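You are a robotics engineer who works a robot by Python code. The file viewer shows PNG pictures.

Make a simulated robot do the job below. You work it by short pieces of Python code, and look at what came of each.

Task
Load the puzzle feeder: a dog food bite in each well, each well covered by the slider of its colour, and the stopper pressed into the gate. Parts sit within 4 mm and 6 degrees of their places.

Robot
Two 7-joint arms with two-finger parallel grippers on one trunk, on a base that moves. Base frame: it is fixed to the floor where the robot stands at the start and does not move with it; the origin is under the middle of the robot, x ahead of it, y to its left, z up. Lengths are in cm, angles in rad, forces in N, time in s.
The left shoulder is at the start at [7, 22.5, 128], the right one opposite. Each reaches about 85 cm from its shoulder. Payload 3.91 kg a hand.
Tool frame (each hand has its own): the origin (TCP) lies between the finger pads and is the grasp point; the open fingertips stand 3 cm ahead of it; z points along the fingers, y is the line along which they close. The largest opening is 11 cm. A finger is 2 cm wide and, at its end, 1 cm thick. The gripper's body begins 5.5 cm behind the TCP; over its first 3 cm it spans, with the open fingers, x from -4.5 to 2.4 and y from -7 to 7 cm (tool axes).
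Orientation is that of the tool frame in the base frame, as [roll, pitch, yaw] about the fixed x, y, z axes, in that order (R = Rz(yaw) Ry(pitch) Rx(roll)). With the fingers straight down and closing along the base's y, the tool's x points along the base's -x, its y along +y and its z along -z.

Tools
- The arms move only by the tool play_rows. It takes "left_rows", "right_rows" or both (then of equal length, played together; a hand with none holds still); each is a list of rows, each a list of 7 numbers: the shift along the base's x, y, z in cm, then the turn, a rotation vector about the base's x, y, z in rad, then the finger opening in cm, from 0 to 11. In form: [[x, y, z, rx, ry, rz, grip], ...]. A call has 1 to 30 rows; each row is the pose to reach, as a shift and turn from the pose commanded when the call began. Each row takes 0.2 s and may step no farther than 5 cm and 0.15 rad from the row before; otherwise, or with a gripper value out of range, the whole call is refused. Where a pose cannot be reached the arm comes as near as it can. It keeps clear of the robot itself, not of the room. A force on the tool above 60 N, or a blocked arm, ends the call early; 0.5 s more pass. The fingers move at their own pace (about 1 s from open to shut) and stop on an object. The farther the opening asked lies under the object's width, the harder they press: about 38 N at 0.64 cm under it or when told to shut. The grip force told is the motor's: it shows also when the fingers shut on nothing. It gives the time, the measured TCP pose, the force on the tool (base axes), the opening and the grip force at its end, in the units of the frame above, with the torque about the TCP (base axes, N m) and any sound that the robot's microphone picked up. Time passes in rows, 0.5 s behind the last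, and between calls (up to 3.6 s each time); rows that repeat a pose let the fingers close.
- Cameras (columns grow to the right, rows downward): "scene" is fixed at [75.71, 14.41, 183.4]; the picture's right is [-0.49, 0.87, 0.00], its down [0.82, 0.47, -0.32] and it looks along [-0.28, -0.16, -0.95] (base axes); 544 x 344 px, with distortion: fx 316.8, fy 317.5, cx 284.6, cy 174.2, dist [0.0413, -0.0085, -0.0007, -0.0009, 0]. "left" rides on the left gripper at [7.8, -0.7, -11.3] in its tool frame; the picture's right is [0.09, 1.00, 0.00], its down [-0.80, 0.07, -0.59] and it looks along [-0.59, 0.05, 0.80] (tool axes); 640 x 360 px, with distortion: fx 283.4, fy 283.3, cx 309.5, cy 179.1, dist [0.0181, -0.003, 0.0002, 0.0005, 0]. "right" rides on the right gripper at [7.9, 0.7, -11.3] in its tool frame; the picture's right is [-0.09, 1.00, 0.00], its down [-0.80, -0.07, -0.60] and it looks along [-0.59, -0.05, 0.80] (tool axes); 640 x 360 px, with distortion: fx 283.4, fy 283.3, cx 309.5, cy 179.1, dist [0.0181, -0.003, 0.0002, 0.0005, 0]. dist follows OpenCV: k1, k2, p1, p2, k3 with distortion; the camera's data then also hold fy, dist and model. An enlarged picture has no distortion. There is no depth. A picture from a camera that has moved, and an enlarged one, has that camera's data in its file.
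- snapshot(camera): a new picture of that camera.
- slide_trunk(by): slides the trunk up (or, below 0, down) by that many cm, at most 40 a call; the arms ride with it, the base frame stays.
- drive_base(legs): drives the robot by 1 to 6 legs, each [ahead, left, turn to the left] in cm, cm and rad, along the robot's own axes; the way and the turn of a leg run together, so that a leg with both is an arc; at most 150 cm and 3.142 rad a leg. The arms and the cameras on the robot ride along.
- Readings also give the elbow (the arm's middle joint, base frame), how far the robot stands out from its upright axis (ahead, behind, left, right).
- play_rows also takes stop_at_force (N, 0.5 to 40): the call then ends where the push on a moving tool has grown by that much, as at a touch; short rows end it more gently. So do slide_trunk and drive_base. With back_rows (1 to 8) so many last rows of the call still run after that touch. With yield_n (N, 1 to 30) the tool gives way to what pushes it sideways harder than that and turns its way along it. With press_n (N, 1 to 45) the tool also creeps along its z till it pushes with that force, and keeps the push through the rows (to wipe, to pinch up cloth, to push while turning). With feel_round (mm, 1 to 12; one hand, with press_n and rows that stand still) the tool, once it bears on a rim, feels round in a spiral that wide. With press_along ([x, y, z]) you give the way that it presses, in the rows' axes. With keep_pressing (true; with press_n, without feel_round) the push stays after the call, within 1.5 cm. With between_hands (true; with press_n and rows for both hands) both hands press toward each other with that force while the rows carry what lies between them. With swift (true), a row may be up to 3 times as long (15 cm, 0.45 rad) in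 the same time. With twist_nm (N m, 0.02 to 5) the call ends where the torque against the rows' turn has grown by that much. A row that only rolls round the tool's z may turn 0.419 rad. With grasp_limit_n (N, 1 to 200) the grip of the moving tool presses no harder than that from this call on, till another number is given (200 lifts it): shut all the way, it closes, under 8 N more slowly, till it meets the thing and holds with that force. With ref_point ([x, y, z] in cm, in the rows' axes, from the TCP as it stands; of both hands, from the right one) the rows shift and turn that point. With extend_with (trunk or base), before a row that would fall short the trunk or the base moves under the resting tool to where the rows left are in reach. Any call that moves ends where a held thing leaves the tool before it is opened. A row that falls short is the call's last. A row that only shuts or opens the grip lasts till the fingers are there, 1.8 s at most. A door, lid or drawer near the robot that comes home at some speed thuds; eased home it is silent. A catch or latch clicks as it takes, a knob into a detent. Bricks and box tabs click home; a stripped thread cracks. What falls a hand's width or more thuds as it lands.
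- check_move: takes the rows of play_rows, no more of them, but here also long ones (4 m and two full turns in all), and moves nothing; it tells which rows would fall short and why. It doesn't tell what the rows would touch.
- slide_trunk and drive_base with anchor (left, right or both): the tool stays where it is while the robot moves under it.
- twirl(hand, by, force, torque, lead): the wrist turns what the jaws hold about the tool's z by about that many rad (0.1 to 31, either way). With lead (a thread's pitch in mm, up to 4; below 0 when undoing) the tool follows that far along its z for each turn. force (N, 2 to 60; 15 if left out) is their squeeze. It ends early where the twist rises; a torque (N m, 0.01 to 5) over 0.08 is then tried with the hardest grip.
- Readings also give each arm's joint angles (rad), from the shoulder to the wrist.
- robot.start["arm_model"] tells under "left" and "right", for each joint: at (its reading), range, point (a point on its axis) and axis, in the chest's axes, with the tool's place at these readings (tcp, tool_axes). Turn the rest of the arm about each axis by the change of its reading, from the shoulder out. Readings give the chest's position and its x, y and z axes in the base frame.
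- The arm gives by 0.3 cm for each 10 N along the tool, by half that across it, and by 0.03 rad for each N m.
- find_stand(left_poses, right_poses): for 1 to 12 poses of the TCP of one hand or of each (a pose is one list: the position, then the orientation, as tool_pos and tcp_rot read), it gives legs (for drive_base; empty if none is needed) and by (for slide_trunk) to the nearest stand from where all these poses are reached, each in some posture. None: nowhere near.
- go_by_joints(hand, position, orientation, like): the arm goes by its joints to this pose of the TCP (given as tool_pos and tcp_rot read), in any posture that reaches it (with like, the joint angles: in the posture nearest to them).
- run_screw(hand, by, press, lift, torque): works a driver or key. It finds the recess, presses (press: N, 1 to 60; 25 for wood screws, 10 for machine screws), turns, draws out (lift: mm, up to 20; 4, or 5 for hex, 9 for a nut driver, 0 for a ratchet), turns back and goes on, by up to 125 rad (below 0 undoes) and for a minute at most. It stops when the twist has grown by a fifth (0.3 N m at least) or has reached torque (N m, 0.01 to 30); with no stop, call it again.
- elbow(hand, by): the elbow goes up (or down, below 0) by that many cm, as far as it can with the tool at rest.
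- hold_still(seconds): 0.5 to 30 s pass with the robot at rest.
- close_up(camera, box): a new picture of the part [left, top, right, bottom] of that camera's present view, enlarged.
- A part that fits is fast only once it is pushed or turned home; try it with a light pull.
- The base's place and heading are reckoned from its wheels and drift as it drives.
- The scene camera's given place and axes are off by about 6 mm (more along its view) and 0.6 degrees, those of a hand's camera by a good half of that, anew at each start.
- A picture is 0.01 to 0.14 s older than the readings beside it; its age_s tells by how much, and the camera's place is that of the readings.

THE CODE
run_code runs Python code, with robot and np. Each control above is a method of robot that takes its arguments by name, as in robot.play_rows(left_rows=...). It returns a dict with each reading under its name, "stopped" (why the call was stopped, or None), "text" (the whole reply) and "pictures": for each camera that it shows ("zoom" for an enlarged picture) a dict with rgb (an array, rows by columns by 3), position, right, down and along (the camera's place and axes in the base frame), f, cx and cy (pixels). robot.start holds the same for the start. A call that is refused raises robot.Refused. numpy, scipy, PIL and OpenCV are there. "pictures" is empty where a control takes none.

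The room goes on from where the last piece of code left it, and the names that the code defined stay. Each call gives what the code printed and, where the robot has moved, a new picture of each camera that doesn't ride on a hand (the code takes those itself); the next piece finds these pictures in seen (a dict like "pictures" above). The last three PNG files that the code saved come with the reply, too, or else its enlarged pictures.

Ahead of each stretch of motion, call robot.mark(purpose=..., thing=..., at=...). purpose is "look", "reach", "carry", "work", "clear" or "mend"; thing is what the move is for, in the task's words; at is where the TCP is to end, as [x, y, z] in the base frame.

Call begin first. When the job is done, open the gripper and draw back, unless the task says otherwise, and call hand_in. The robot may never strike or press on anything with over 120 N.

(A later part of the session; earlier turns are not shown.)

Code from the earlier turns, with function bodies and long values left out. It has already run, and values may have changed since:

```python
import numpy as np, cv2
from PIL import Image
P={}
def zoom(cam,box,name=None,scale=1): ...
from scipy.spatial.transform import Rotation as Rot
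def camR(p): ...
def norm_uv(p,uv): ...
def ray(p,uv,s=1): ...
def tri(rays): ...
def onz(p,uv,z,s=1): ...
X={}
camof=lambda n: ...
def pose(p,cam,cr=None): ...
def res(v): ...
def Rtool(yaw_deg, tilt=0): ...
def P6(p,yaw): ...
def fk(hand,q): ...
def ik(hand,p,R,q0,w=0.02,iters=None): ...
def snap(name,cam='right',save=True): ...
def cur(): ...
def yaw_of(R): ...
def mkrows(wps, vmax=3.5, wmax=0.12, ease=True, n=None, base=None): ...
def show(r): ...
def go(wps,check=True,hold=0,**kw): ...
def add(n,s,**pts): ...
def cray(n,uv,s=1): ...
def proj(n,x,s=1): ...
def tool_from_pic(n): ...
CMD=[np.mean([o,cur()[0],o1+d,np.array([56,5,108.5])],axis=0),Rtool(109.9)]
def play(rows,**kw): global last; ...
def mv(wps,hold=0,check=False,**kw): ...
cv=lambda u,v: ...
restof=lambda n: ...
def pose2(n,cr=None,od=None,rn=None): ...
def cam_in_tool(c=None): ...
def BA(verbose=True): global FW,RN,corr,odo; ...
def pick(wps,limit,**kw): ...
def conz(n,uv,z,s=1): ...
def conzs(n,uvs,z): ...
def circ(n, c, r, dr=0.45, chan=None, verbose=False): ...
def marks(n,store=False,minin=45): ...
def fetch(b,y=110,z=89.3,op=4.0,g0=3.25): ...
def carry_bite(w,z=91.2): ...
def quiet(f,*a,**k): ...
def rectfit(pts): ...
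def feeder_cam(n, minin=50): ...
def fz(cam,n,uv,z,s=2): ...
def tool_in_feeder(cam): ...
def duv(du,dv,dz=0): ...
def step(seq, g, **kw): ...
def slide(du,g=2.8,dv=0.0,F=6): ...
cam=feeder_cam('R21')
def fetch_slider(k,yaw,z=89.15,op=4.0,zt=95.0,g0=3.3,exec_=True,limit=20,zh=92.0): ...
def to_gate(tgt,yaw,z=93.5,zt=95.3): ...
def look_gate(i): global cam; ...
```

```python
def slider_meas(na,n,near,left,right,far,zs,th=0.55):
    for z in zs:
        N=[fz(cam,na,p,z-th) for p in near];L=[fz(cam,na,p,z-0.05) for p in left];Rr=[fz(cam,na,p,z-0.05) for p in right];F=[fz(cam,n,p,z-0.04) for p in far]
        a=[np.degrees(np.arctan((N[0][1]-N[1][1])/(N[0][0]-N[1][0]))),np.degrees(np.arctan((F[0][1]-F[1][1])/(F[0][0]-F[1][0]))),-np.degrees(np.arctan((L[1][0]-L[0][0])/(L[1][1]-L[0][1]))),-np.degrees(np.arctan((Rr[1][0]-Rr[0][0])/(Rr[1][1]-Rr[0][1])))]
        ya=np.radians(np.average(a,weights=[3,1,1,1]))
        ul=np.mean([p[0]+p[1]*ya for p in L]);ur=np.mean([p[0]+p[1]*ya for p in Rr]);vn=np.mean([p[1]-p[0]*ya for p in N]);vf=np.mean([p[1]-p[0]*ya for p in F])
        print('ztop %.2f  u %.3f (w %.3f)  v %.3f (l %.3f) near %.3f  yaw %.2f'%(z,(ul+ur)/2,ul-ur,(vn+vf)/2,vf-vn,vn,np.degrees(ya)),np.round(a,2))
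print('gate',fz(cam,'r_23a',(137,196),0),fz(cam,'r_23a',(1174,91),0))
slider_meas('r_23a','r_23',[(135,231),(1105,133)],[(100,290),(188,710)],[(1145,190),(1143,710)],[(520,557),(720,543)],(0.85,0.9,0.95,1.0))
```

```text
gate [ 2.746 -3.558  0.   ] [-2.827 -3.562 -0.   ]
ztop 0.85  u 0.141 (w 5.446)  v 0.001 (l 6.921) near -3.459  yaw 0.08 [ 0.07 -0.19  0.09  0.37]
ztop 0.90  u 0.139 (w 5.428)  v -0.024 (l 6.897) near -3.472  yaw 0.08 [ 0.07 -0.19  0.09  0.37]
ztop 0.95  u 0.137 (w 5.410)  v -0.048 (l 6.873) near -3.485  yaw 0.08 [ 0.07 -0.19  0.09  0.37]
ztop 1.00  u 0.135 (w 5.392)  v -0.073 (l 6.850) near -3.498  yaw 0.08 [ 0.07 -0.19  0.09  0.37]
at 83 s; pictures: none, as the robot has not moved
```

```python
def lower(a,b,dy,depth,F=3):
    zs=[-0.03,-0.12,-0.3]; 
    while zs[-1]>-depth+0.45: zs.append(zs[-1]-0.3)
    zs+=[-depth+0.12,-depth]
    c0=CMD[0].copy();R0=CMD[1]
    rows,r=step([(a,b,z,dy) for z in zs],0,stop_at_force=F)
    if r['stopped'] is not None:
        z=CMD[0][2]; CMD[0]=c0+duv(a,b); CMD[0][2]=z; CMD[1]=Rot.from_euler('z',dy,degrees=True)*R0
    return r
lower(-0.15,0.03,0,1.5)
snap('R24',save=False)
zoom('right',[210,50,430,215],'r_24',2)
cam=feeder_cam('R24'); o,Rt=tool_in_feeder(cam); print('tool',o,yaw_of(Rot.from_matrix(Rt)),np.degrees(Rt[:2,2]))
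```

```text
CMD reset to reading
t 85.6 pos [62.66 19.25 92.21] yaw 110.16 tilt [-0.05  0.23] F [0.0, -0.3, 1.7] T [-0.01, 0.03, 0.03] w 2.39 gf 18.7 stop stopped in row 8 (right hand): the force on the tool changed by as much as was asked; the commanded pose now lies on the row's line, as far along as the tool got
   q [-0.536, 2.203, -0.417, 1.784, -0.466, 0.34, 1.461] elbow [52.82, 2.69, 141.69] chest [3.38, -2.62, 128.05]
   > right joints allow a turn about the tool's z of: [1.92, -4.712]
   > stopped in row 8 (right hand): the force on the tool changed by as much as was asked; the commanded pose now lies on the row's line, as far along as the tool got
   cmd [62.66 19.25 92.21] yaw 110.05 meas-cmd [0. 0. 0.]
r_24 2.18 times; it has an f, cx and cy of its own (358, 640, 3) 616.9 297.4 280.1
pnp ['rL', 'gR', 'bR', 'wr', 'wy', 'wb'] rms 0.37 [-0.069  0.021 -0.1    0.002 -0.002 -0.   ]
tool [0.02  0.238 3.126] 89.71954322389405 [0.143 0.188]
at 86 s; pictures: scene, r_24.png
```

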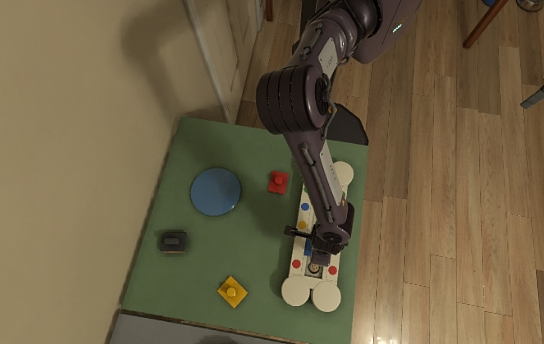

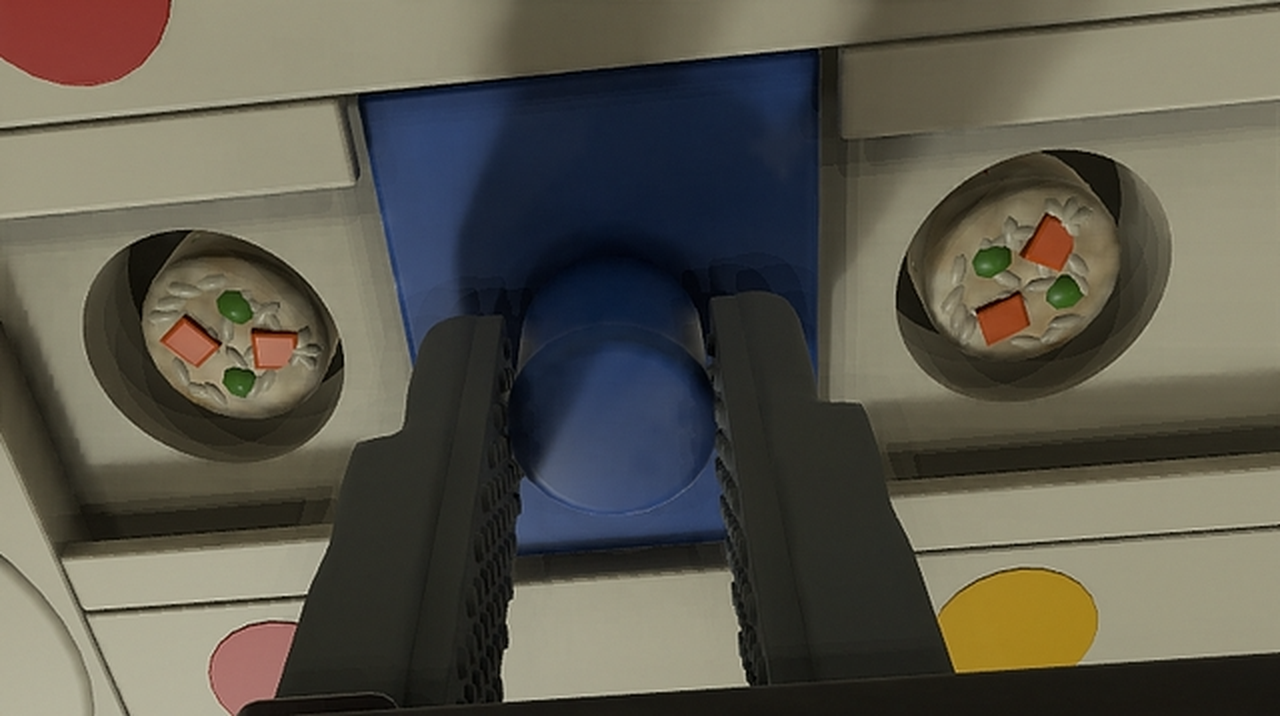

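```python
CMD[1]=Rtool(110.05)
robot.mark(purpose='work',thing='blue slider',at=list(map(float,CMD[0]+duv(-11.3,0))))
slide(-11.35,dv=0.0)
snap('R25',save=False)
zoom('right',[170,30,450,215],'r_25',2)
cam=feeder_cam('R25'); o,Rt=tool_in_feeder(cam); print('tool',o,yaw_of(Rot.from_matrix(Rt)),np.degrees(Rt[:2,2]))
```

```text
t 90.9 pos [52.01 15.21 92.39] yaw 110.16 tilt [-0.03  0.17] F [0.2, 0.8, -0.5] T [0.04, 0.01, 0.02] w 2.82 gf 0.2 stop None
   q [-0.356, 2.239, -0.531, 2.18, -0.473, 0.087, 1.587] elbow [52.01, 0.91, 143.77] chest [3.37, -2.63, 128.04]
   > right joints allow a turn about the tool's z of: [1.571, -4.712]
   cmd [52.194 15.252 92.25 ] yaw 110.05 meas-cmd [-0.184 -0.042  0.14 ]
r_25 1.94 times; it has an f, cx and cy of its own (358, 640, 3) 550.7 319.1 288.5
pnp ['bL', 'yL', 'bR', 'rR', 'hole', 'wr', 'wy'] rms 0.47 [ 0.006 -0.079 -0.047  0.002  0.001  0.002]
tool [-11.376   0.207   3.261] 89.75740256823718 [0.027 0.286]
at 91 s; pictures: scene, r_25.png
```

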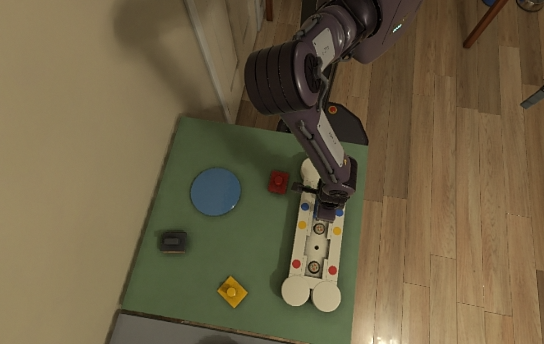

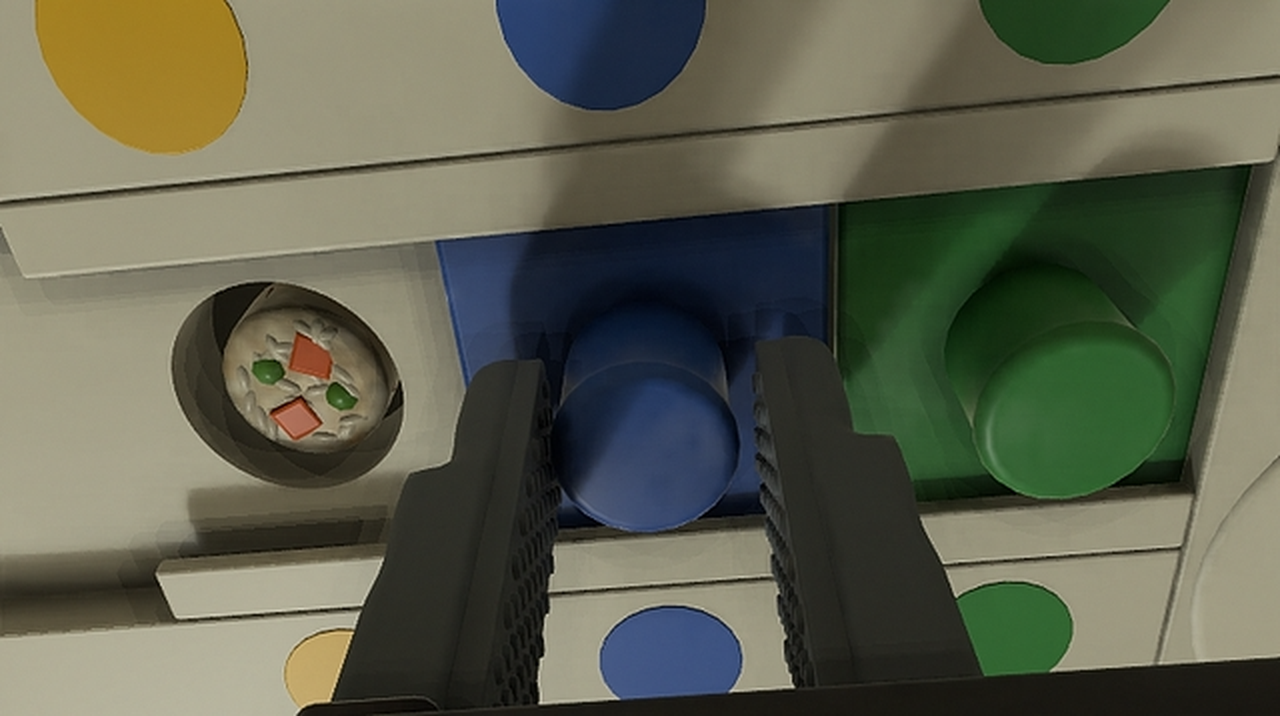

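```python
e=[fz(cam,'r_25',p,-0.55) for p in [(437,245),(466,385),(829,210),(840,210),(1249,172)]];print(np.array(e))
uc=(e[0][0]+e[2][0])/2;print('blue u',uc)
if abs(uc+11.2)<0.2:
    robot.mark(purpose='reach',thing='red slider',at=[50.45,-1.35,89.15])
    CMD[0]=CMD[0]+np.array([0,0,0.1])
    r=fetch_slider([50.62,-1.3],198.4,zt=95.2,zh=92.0)
    snap('R26',save=False)
    zoom('right',[210,50,430,215],'r_26',2)
```

```text
[[ -8.546  -2.263  -0.55 ]
 [ -8.54   -0.097  -0.55 ]
 [-13.989  -2.239  -0.55 ]
 [-14.139  -2.224  -0.55 ]
 [-19.567  -2.22   -0.55 ]]
blue u -11.267656389408014
22 every row is in reach
t 97.0 pos [50.49 -1.29 89.07] yaw 198.39 tilt [-0.1   0.12] F [-0.1, -0.3, 3.4] T [0.01, -0.06, 0.04] w 2.42 gf 18.2 stop None
   q [-0.103, 2.21, -1.3, 2.309, -0.11, -0.098, -0.38] elbow [51.76, -4.86, 144.22] chest [3.29, -2.7, 127.88]
   > right joints allow a turn about the tool's z of: [3.491, -2.793]
   cmd [50.62 -1.3  89.15] yaw 198.40 meas-cmd [-0.13  0.01 -0.08]
r_26 2.18 times; it has an f, cx and cy of its own (358, 640, 3) 616.9 297.4 280.1
at 97 s; pictures: scene, r_26.png
```

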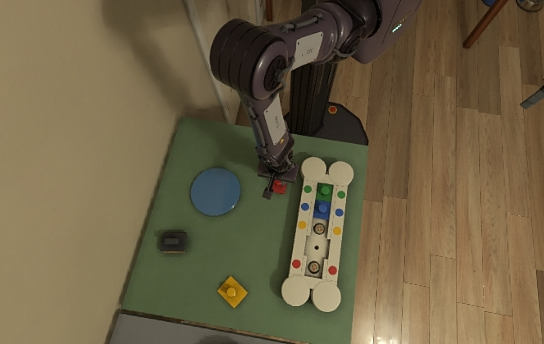

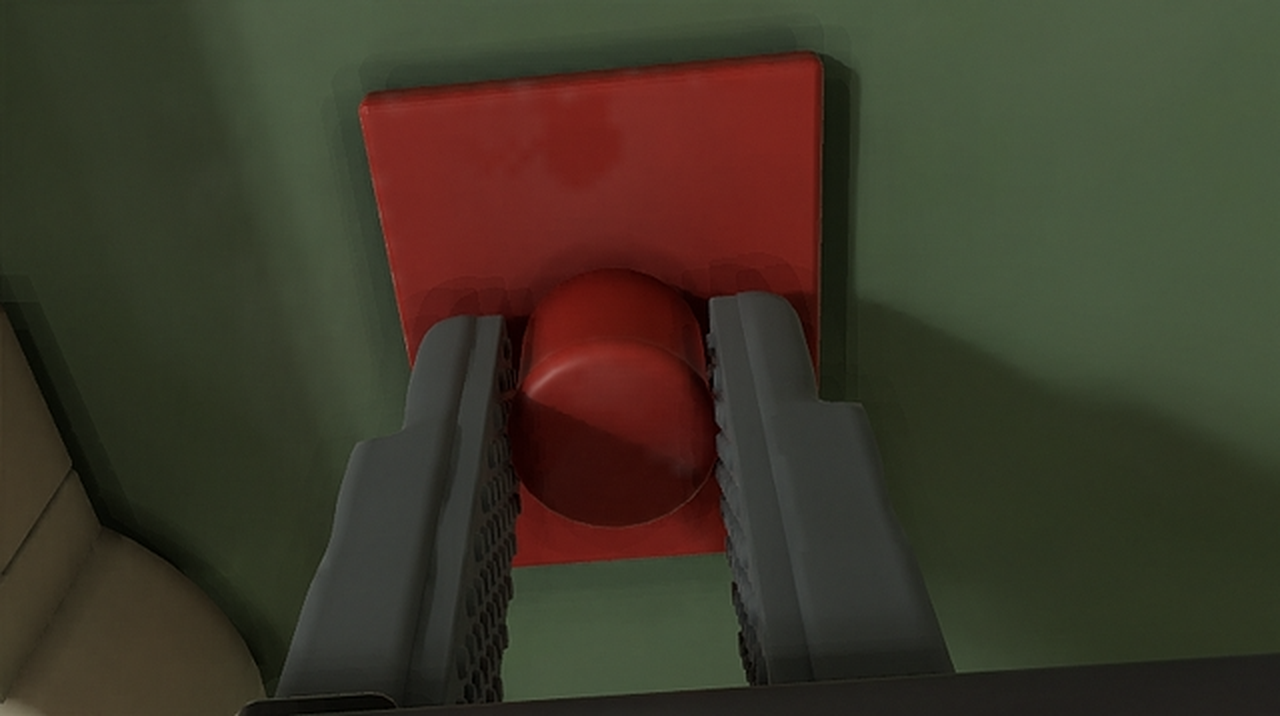

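```python
robot.mark(purpose='carry',thing='red slider',at=[62.75,19.05,92.1])
to_gate([62.88,19.11],110.32,z=93.5,zt=95.2)
look_gate(27)
```

```text
21 every row is in reach
t 101.8 pos [62.89 19.18 93.54] yaw 110.50 tilt [-0.25  0.09] F [-0.3, -1.0, 0.1] T [0.02, 0.0, -0.02] w 2.41 gf 17.9 stop None
   q [-0.276, 1.941, -0.356, 1.756, -0.871, 0.239, 1.241] elbow [55.03, -3.35, 137.38] chest [3.3, -2.61, 127.95]
   > right joints allow a turn about the tool's z of: [1.92, -4.712]
   cmd [62.88 19.11 93.5 ] yaw 110.32 meas-cmd [0.01 0.07 0.04]
r_27 2.18 times; it has an f, cx and cy of its own (358, 640, 3) 616.9 297.4 280.1
r_27a 4.93 times; it has an f, cx and cy of its own (358, 640, 3) 1397.1 317.5 658.9
pnp ['rL', 'gR', 'bR', 'yR', 'wr', 'wy'] rms 0.34 [-0.046 -0.033  0.049  0.002 -0.    -0.   ]
tool [0.011 0.162 4.362] 90.00610119950284 [-0.121  0.118]
at 102 s; pictures: scene, r_27.png, r_27a.png
```

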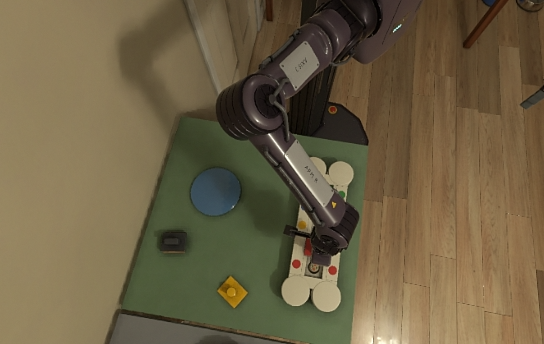

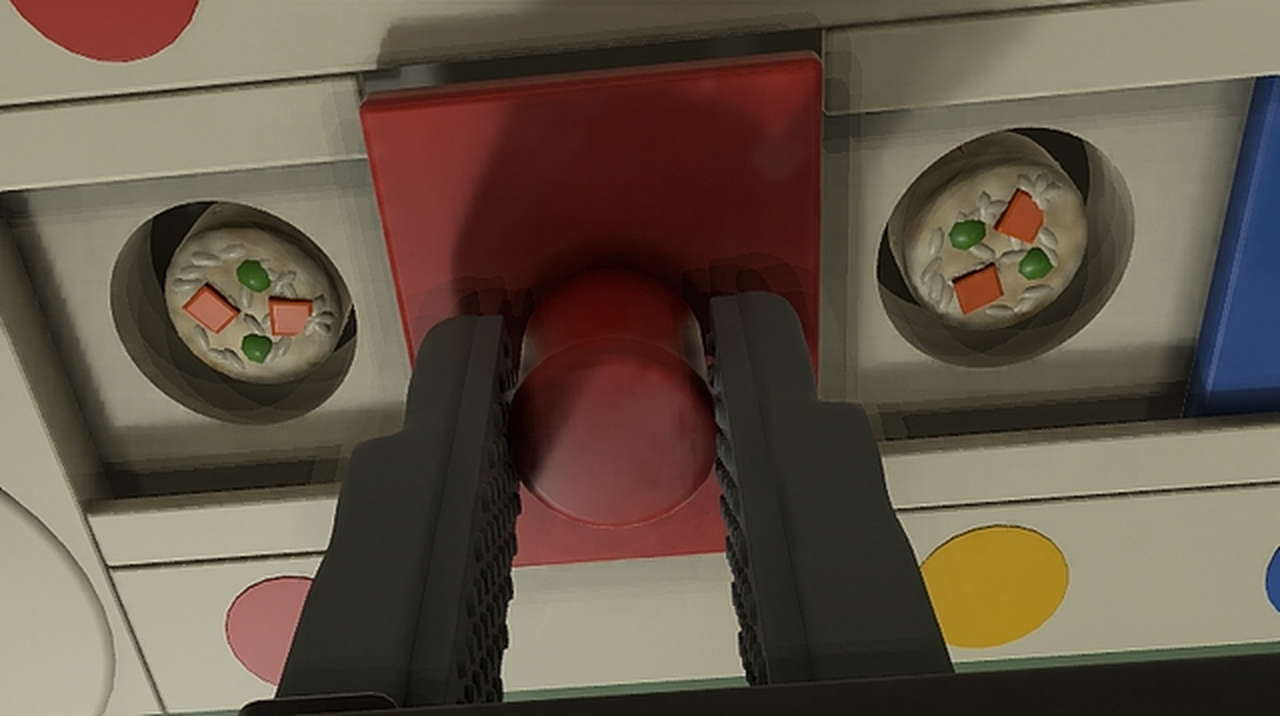

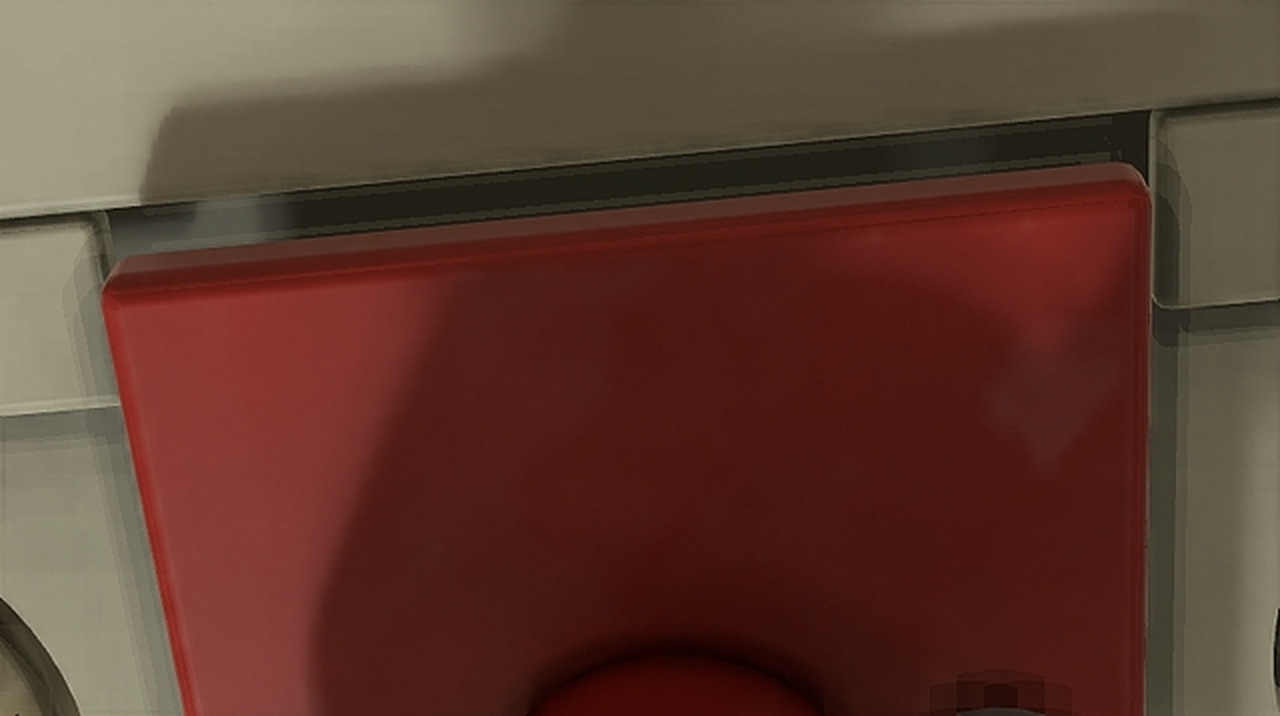

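```python
print('gate',fz(cam,'r_27a',(108,209),0),fz(cam,'r_27a',(1150,111),0))
slider_meas('r_27a','r_27',[(138,255),(1110,163)],[(105,315),(185,710)],[(1151,220),(1143,710)],[(516,566),(722,553)],(0.8,0.85,0.9))
```

```text
gate [ 2.757 -3.565  0.   ] [-2.83  -3.555 -0.   ]
ztop 0.80  u -0.001 (w 5.459)  v 0.088 (l 6.932) near -3.378  yaw -0.10 [-0.02 -0.61  0.04  0.01]
ztop 0.85  u -0.003 (w 5.441)  v 0.063 (l 6.908) near -3.391  yaw -0.10 [-0.02 -0.61  0.04  0.01]
ztop 0.90  u -0.005 (w 5.422)  v 0.038 (l 6.884) near -3.404  yaw -0.10 [-0.02 -0.61  0.04  0.01]
at 102 s; pictures: none, as the robot has not moved
```

```python
lower(-0.02,-0.06,0,1.45)
snap('R28',save=False)
zoom('right',[210,50,430,215],'r_28',1)
cam=feeder_cam('R28'); o,Rt=tool_in_feeder(cam); print('tool',o,yaw_of(Rot.from_matrix(Rt)),np.degrees(Rt[:2,2]))
if o[2]<3.15:
    du=5.72-o[0]
    robot.mark(purpose='work',thing='red slider',at=list(map(float,CMD[0]+duv(du,0))))
    slide(du)
    snap('R29',save=False)
    zoom('right',[170,30,450,215],'r_29',2)
    cam=feeder_cam('R29'); o,Rt=tool_in_feeder(cam); print('tool',o,yaw_of(Rot.from_matrix(Rt)),np.degrees(Rt[:2,2]))
```

```text
CMD reset to reading
t 104.0 pos [62.77 18.99 92.19] yaw 110.50 tilt [-0.21 -0.02] F [0.4, 0.7, 0.0] T [0.02, 0.01, -0.03] w 2.41 gf 18.4 stop stopped in row 8 (right hand): the force on the tool changed by as much as was asked; the commanded pose now lies on the row's line, as far along as the tool got
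   q [-0.34, 1.925, -0.323, 1.74, -0.846, 0.223, 1.241] elbow [55.44, -3.08, 136.41] chest [3.31, -2.61, 127.96]
   > right joints allow a turn about the tool's z of: [1.92, -4.712]
   > stopped in row 8 (right hand): the force on the tool changed by as much as was asked; the commanded pose now lies on the row's line, as far along as the tool got
   cmd [62.77 18.99 92.19] yaw 110.32 meas-cmd [0. 0. 0.]
r_28 2.18 times; it has an f, cx and cy of its own (358, 640, 3) 616.9 297.4 280.1
pnp ['rL', 'gR', 'bR', 'wr', 'wy'] rms 0.61 [ 0.048  0.02   0.037  0.001 -0.001 -0.001]
tool [0.04  0.115 3.039] 90.01079710337217 [-0.123  0.035]
t 107.7 pos [68.05 21.03 92.33] yaw 110.39 tilt [0.09 0.03] F [0.3, -0.2, 0.6] T [-0.03, 0.01, 0.01] w 2.82 gf 0.1 stop None
   q [-0.62, 1.946, -0.087, 1.503, -0.843, 0.346, 1.155] elbow [55.61, -0.12, 135.86] chest [3.32, -2.58, 127.96]
   > right joints allow a turn about the tool's z of: [1.92, -4.887]
   cmd [68.204 21.03  92.23 ] yaw 110.32 meas-cmd [-0.154 -0.     0.1  ]
r_29 1.94 times; it has an f, cx and cy of its own (358, 640, 3) 550.7 319.1 288.5
pnp ['rL', 'bR', 'rR', 'hole', 'wy'] rms 0.77 [ 0.048  0.026 -0.042  0.002 -0.002 -0.   ]
tool [5.637 0.129 3.181] 90.00675027016587 [0.176 0.093]
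at 108 s; pictures: scene, r_28.png, r_29.png
```

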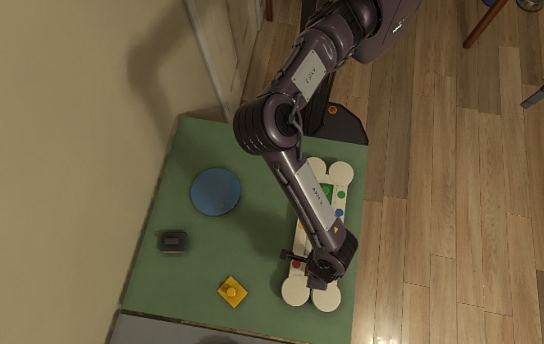

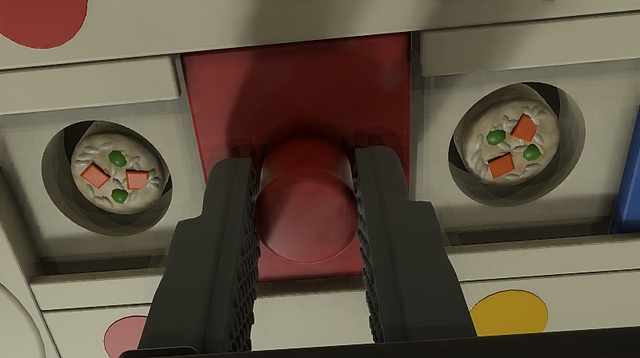

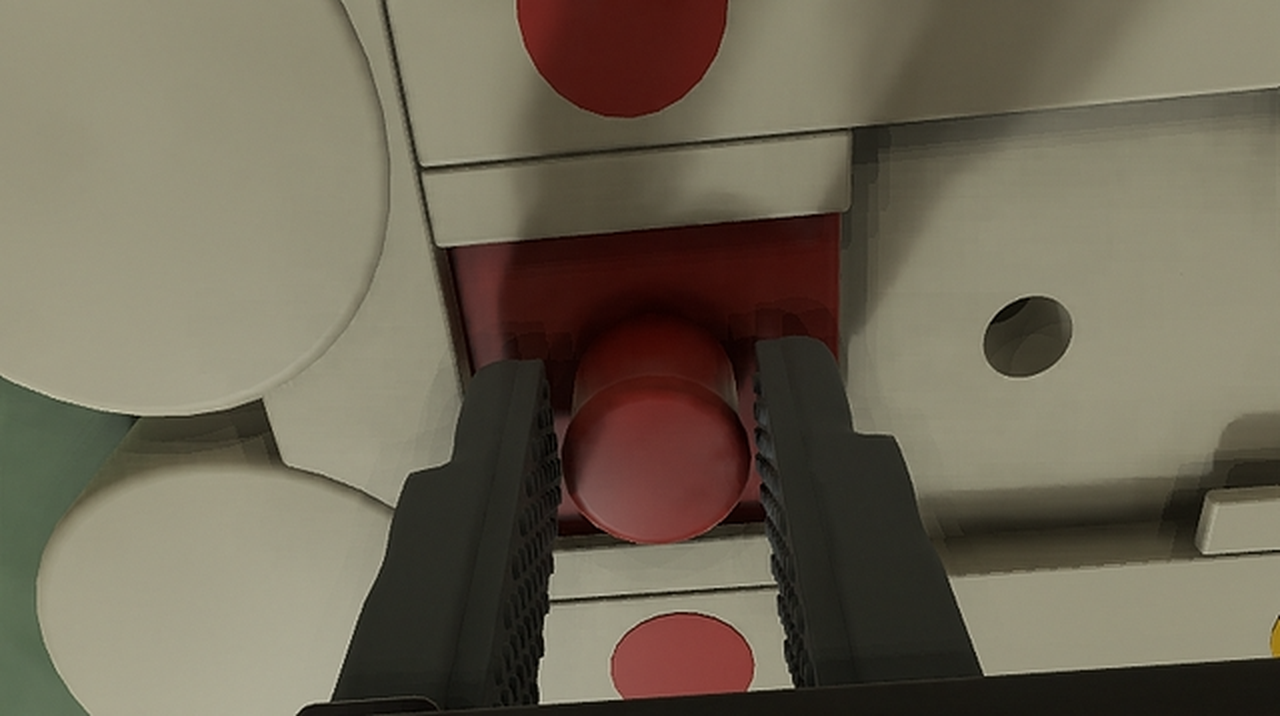

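```python
e=[fz(cam,'r_29',p,-0.55) for p in [(840,220),(839,340),(452,252)]];print(np.array(e))
yc=[conz('s_stop',uv,85.63,2) for uv in [(766,443),(890,567),(792,679),(667,551)]];print(rectfit(yc))
CMD[0]=CMD[0]+np.array([0,0,0.1])
rows=fetch_slider([85.68,3.92],78.3,exec_=False)
```

```text
[[ 2.905 -2.216 -0.55 ]
 [ 2.891 -0.448 -0.55 ]
 [ 8.284 -2.246 -0.55 ]]
(array([85.448,  3.904]), array([6.923, 5.473, 6.957, 5.481]), array([  77.85,  -11.78, -102.08,  167.86]))
14 every row is in reach
at 108 s; pictures: scene
```

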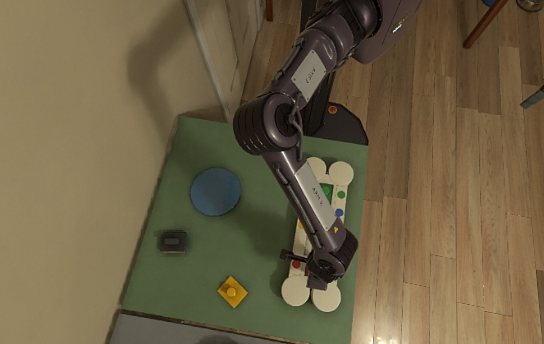

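```python
robot.mark(purpose='reach',thing='yellow slider',at=[85.5,3.9,89.15])
rows=fetch_slider([85.65,3.92],78.0,exec_=False)
r=play(rows)
p,R=cur(); tilt=np.degrees(np.hypot(*R.as_matrix()[:2,2]))
snap('R30',save=False); print(tool_from_pic('R30')[0])
if tilt<0.6 and np.linalg.norm(p-[85.5,3.9,89.15])<0.4:
    play([[0,0,0,0,0,0,0]],grasp_limit_n=20)
snap('R31')
zoom('right',[210,50,430,215],'r_31',2)
```

```text
14 every row is in reach
t 111.1 pos [85.55  3.59 89.21] yaw 78.24 tilt [-0.18  0.15] F [0.5, 0.2, -0.1] T [-0.02, -0.02, 0.03] w 3.92 gf 0.1 stop None
   q [-1.143, 1.878, -0.297, 0.822, -0.168, 0.867, 1.714] elbow [56.67, 0.6, 130.06] chest [3.45, -2.66, 128.01]
   > right joints allow a turn about the tool's z of: [0.0, 0.0]
   cmd [85.65  3.92 89.15] yaw 78.00 meas-cmd [-0.1  -0.33  0.06]
[85.442  3.652 89.159]
t 112.7 pos [85.45  3.83 89.2 ] yaw 78.24 tilt [-0.43  0.09] F [0.3, 0.0, 0.6] T [0.03, 0.0, -0.02] w 2.4 gf 18.6 stop None
   q [-1.155, 1.878, -0.286, 0.815, -0.168, 0.876, 1.714] elbow [56.33, 0.28, 129.64] chest [3.46, -2.63, 128.01]
   > right joints allow a turn about the tool's z of: [0.0, 0.0]
   cmd [85.65  3.92 89.15] yaw 78.00 meas-cmd [-0.2  -0.09  0.05]
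r_31 2.18 times; it has an f, cx and cy of its own (358, 640, 3) 616.9 297.4 280.1
at 113 s; pictures: scene, R31.png, r_31.png
```

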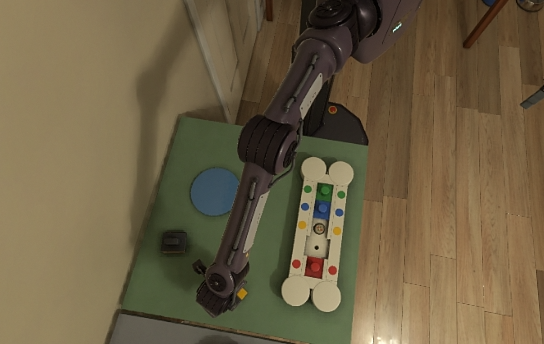

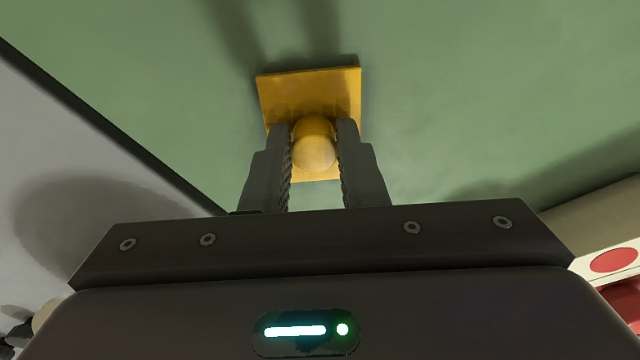

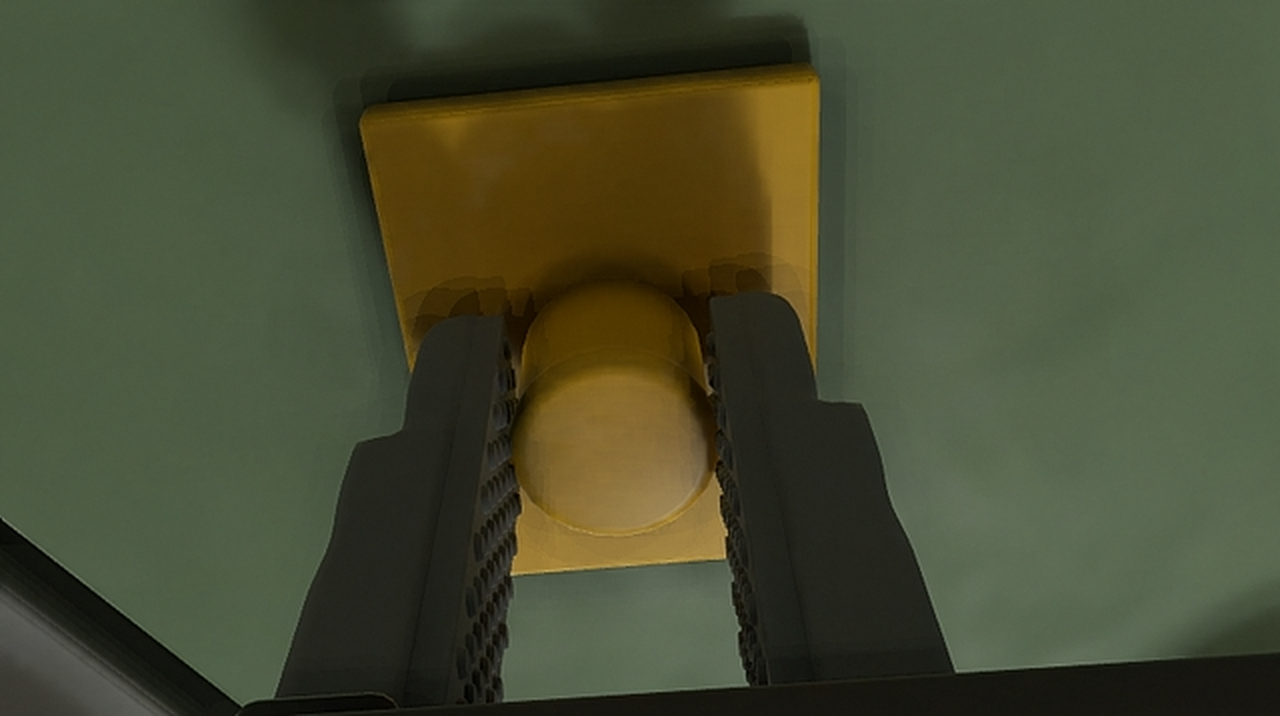

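```python
robot.mark(purpose='carry',thing='yellow slider',at=[62.8,18.85,92.1])
to_gate([62.92,18.89],110.2,z=93.5,zt=95.9)
look_gate(32)
```

```text
15 every row is in reach
t 115.9 pos [62.65 18.87 93.46] yaw 110.27 tilt [-0.23 -0.14] F [-1.3, -0.7, -1.2] T [0.0, 0.0, 0.02] w 2.4 gf 18.1 stop None
   q [-0.541, 2.299, -0.483, 1.812, -0.36, 0.386, 1.52] elbow [51.54, 4.89, 143.76] chest [3.38, -2.69, 128.13]
   > right joints allow a turn about the tool's z of: [1.745, -4.712]
   cmd [62.92 18.89 93.5 ] yaw 110.20 meas-cmd [-0.27 -0.02 -0.04]
r_32 2.18 times; it has an f, cx and cy of its own (358, 640, 3) 616.9 297.4 280.1
r_32a 4.93 times; it has an f, cx and cy of its own (358, 640, 3) 1397.1 317.5 658.9
pnp ['rL', 'gR', 'bR', 'wy'] rms 0.20 [-0.033  0.072 -0.005 -0.    -0.002 -0.001]
tool [-0.121 -0.061  4.411] 89.9004280276749 [-0.295  0.008]
at 116 s; pictures: scene, r_32.png, r_32a.png
```

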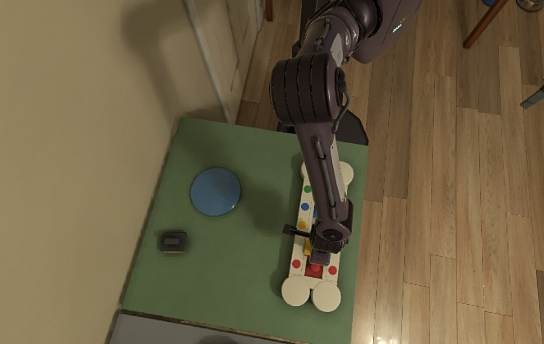

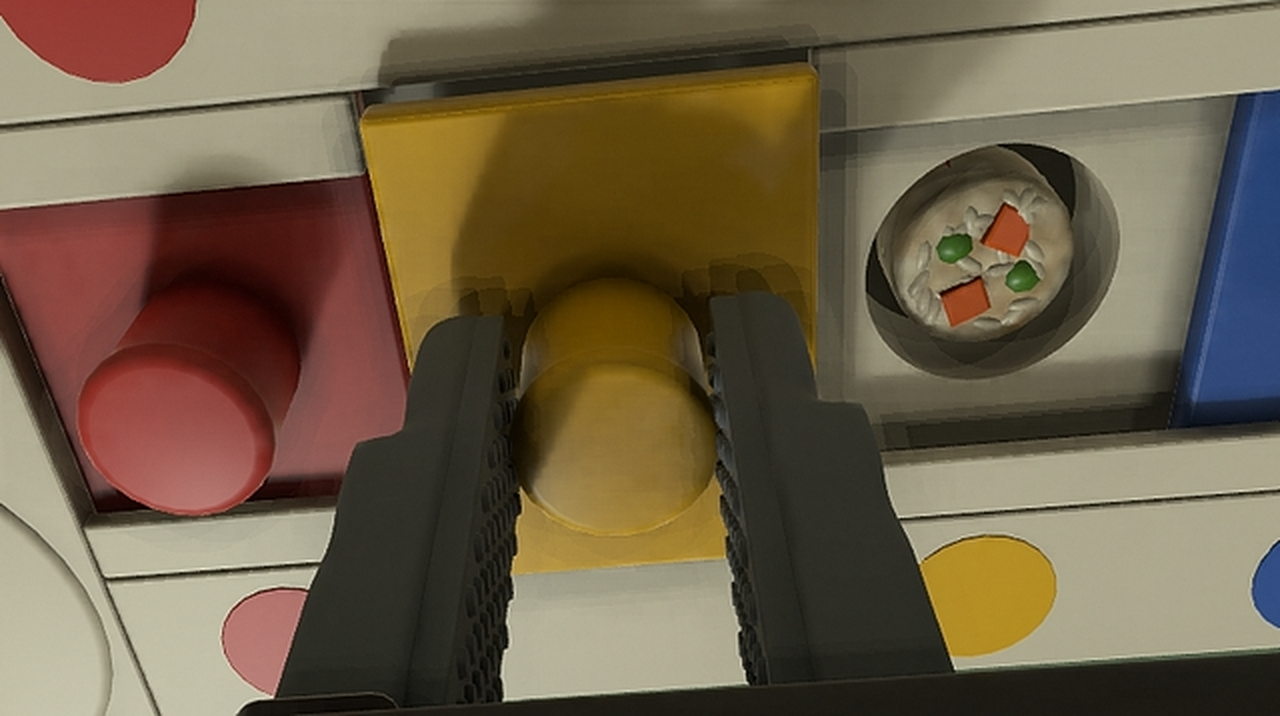

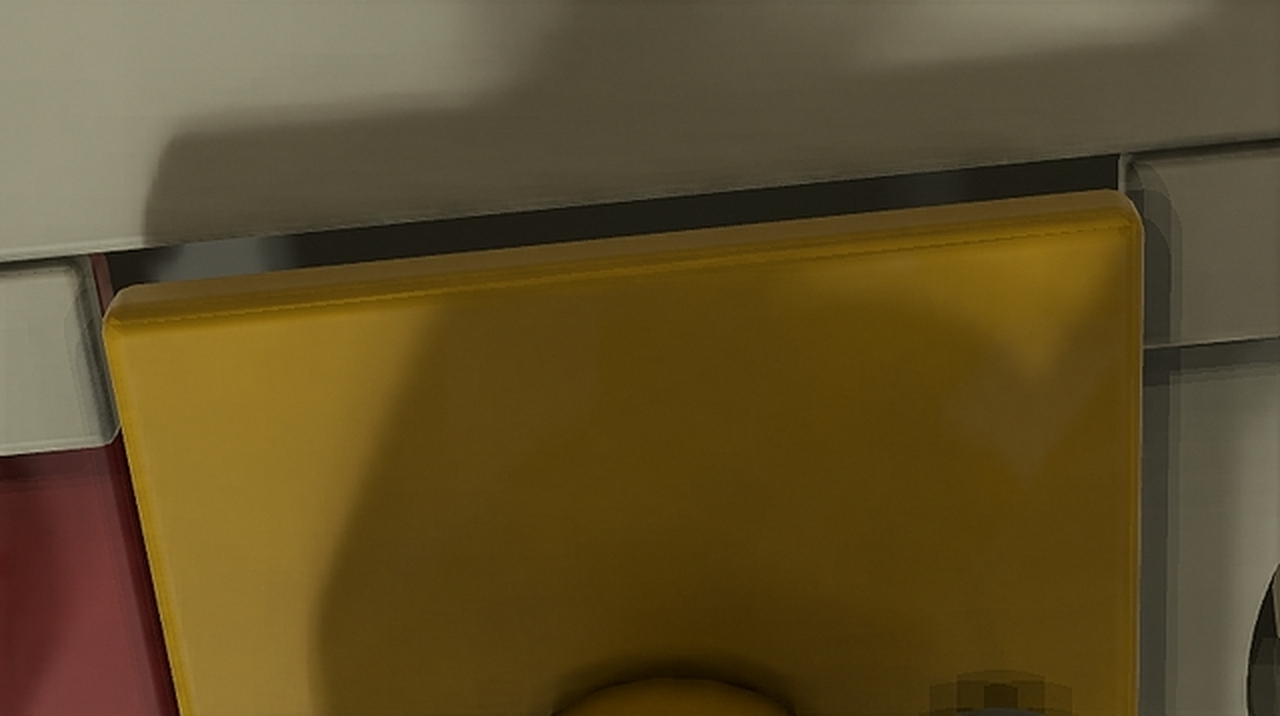

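```python
print('gate',fz(cam,'r_32a',(91,256),0),fz(cam,'r_32a',(91,256),-0.4),fz(cam,'r_32a',(1119,154),0),'red',fz(cam,'r_32a',(105,254),-1.05))
slider_meas('r_32a','r_32',[(138,284),(1100,190)],[(105,345),(177,710)],[(1143,245),(1138,710)],[(515,574),(724,560)],(0.8,0.85,0.9))
```

```text
gate [ 2.758 -3.556  0.   ] [ 2.845 -3.452 -0.4  ] [-2.83  -3.563  0.   ] red [ 2.902 -3.287 -1.05 ]
ztop 0.80  u -0.110 (w 5.482)  v 0.021 (l 6.948) near -3.454  yaw -0.13 [ 0.03 -0.55 -0.42  0.13]
ztop 0.85  u -0.112 (w 5.464)  v -0.005 (l 6.925) near -3.467  yaw -0.13 [ 0.03 -0.55 -0.42  0.13]
ztop 0.90  u -0.114 (w 5.446)  v -0.030 (l 6.901) near -3.481  yaw -0.13 [ 0.03 -0.55 -0.42  0.13]
at 116 s; pictures: none, as the robot has not moved
```

```python
lower(0.06,0.02,0,1.5)
snap('R33',save=False)
zoom('right',[210,50,430,215],'r_33',1)
cam=feeder_cam('R33'); o,Rt=tool_in_feeder(cam); print('tool',o,yaw_of(Rot.from_matrix(Rt)),np.degrees(Rt[:2,2]))
if o[2]<3.2:
    du=-5.75-o[0]
    robot.mark(purpose='work',thing='yellow slider',at=list(map(float,CMD[0]+duv(du,0))))
    slide(du)
    snap('R34',save=False)
    zoom('right',[170,30,450,215],'r_34',2)
    cam=feeder_cam('R34'); o,Rt=tool_in_feeder(cam); print('tool',o,yaw_of(Rot.from_matrix(Rt)),np.degrees(Rt[:2,2]))
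```

```text
CMD reset to reading
t 118.1 pos [62.85 18.88 92.25] yaw 110.27 tilt [-0.23 -0.14] F [0.2, 0.2, 0.5] T [-0.02, 0.03, 0.02] w 2.4 gf 18.2 stop stopped in row 8 (right hand): the force on the tool changed by as much as was asked; the commanded pose now lies on the row's line, as far along as the tool got
   q [-0.586, 2.272, -0.456, 1.789, -0.358, 0.368, 1.513] elbow [52.16, 4.83, 142.46] chest [3.37, -2.7, 128.13]
   > right joints allow a turn about the tool's z of: [1.92, -4.712]
   > stopped in row 8 (right hand): the force on the tool changed by as much as was asked; the commanded pose now lies on the row's line, as far along as the tool got
   cmd [62.85 18.88 92.25] yaw 110.20 meas-cmd [0. 0. 0.]
r_33 2.18 times; it has an f, cx and cy of its own (358, 640, 3) 616.9 297.4 280.1
pnp ['rL', 'gR', 'bR', 'wy'] rms 0.52 [-0.075  0.097 -0.038  0.001 -0.001 -0.001]
tool [-0.042 -0.071  3.1  ] 89.88774131331752 [-0.324  0.021]
t 121.9 pos [57.57 16.85 92.34] yaw 110.27 tilt [0.03 0.01] F [-0.3, 0.8, 0.3] T [0.01, -0.02, -0.01] w 2.84 gf 0.0 stop None
   q [-0.478, 2.288, -0.51, 1.995, -0.375, 0.23, 1.557] elbow [51.44, 3.48, 144.09] chest [3.35, -2.72, 128.13]
   > right joints allow a turn about the tool's z of: [1.745, -4.712]
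   cmd [57.62  16.936 92.29 ] yaw 110.20 meas-cmd [-0.05  -0.086  0.05 ]
r_34 1.94 times; it has an f, cx and cy of its own (358, 640, 3) 550.7 319.1 288.5
pnp ['yL', 'rL', 'gR', 'hole'] rms 0.38 [-0.049  0.007  0.048 -0.     0.    -0.001]
tool [-5.676 -0.036  3.188] 89.88372588579165 [-0.069  0.087]
at 122 s; pictures: scene, r_33.png, r_34.png
```

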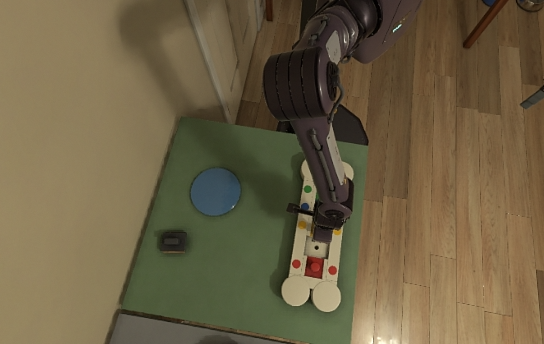

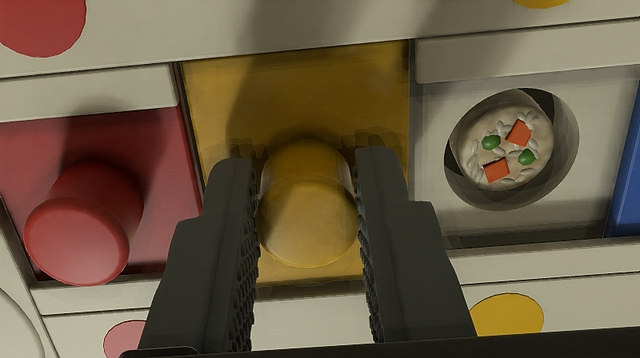

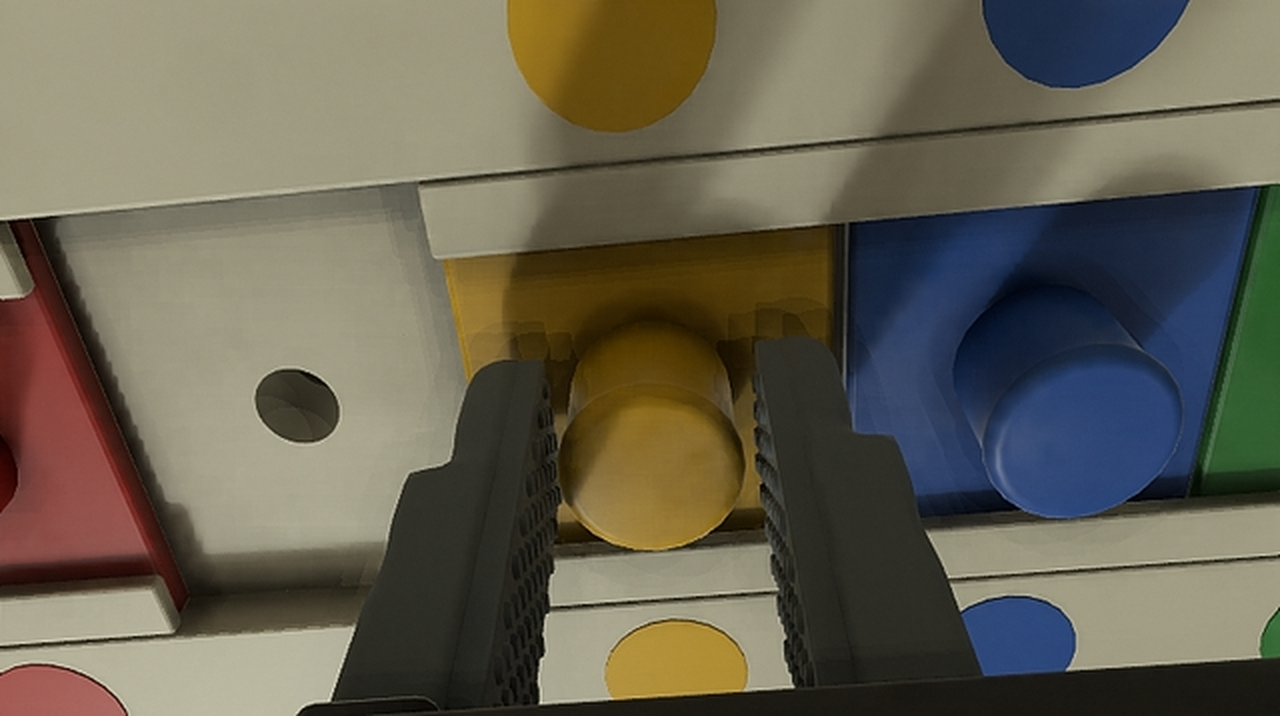

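```python
e=[fz(cam,'r_34',p,-0.55) for p in [(444,264),(469,372),(838,232),(850,232),(1257,192)]];print(np.array(e))
print('red edge',fz(cam,'r_34',(35,222),-1.05),fz(cam,'r_34',(188,598),-1.05))
zoom('scene',[275,185,365,242],'s_hand',2)
zoom('scene',[115,205,215,268],'s_wall',2)
Image.fromarray(P['R22']['rgb'][0:240,380:640]).resize((260*4,240*4),Image.BICUBIC).save('crop.png')
```

```text
[[ -2.905  -2.26   -0.55 ]
 [ -2.947  -0.59   -0.55 ]
 [ -8.407  -2.205  -0.55 ]
 [ -8.571  -2.19   -0.55 ]
 [-14.01   -2.231  -0.55 ]]
red edge [ 2.88  -3.223 -1.05 ] [ 2.981  3.536 -1.05 ]
s_hand 6.06 times; it has an f, cx and cy of its own (346, 544, 3) 1918.5 57.8 -64.4
s_wall 5.51 times; it has an f, cx and cy of its own (346, 544, 3) 1746.3 924.4 -167.7
at 122 s; pictures: s_hand.png, s_wall.png, crop.png
```

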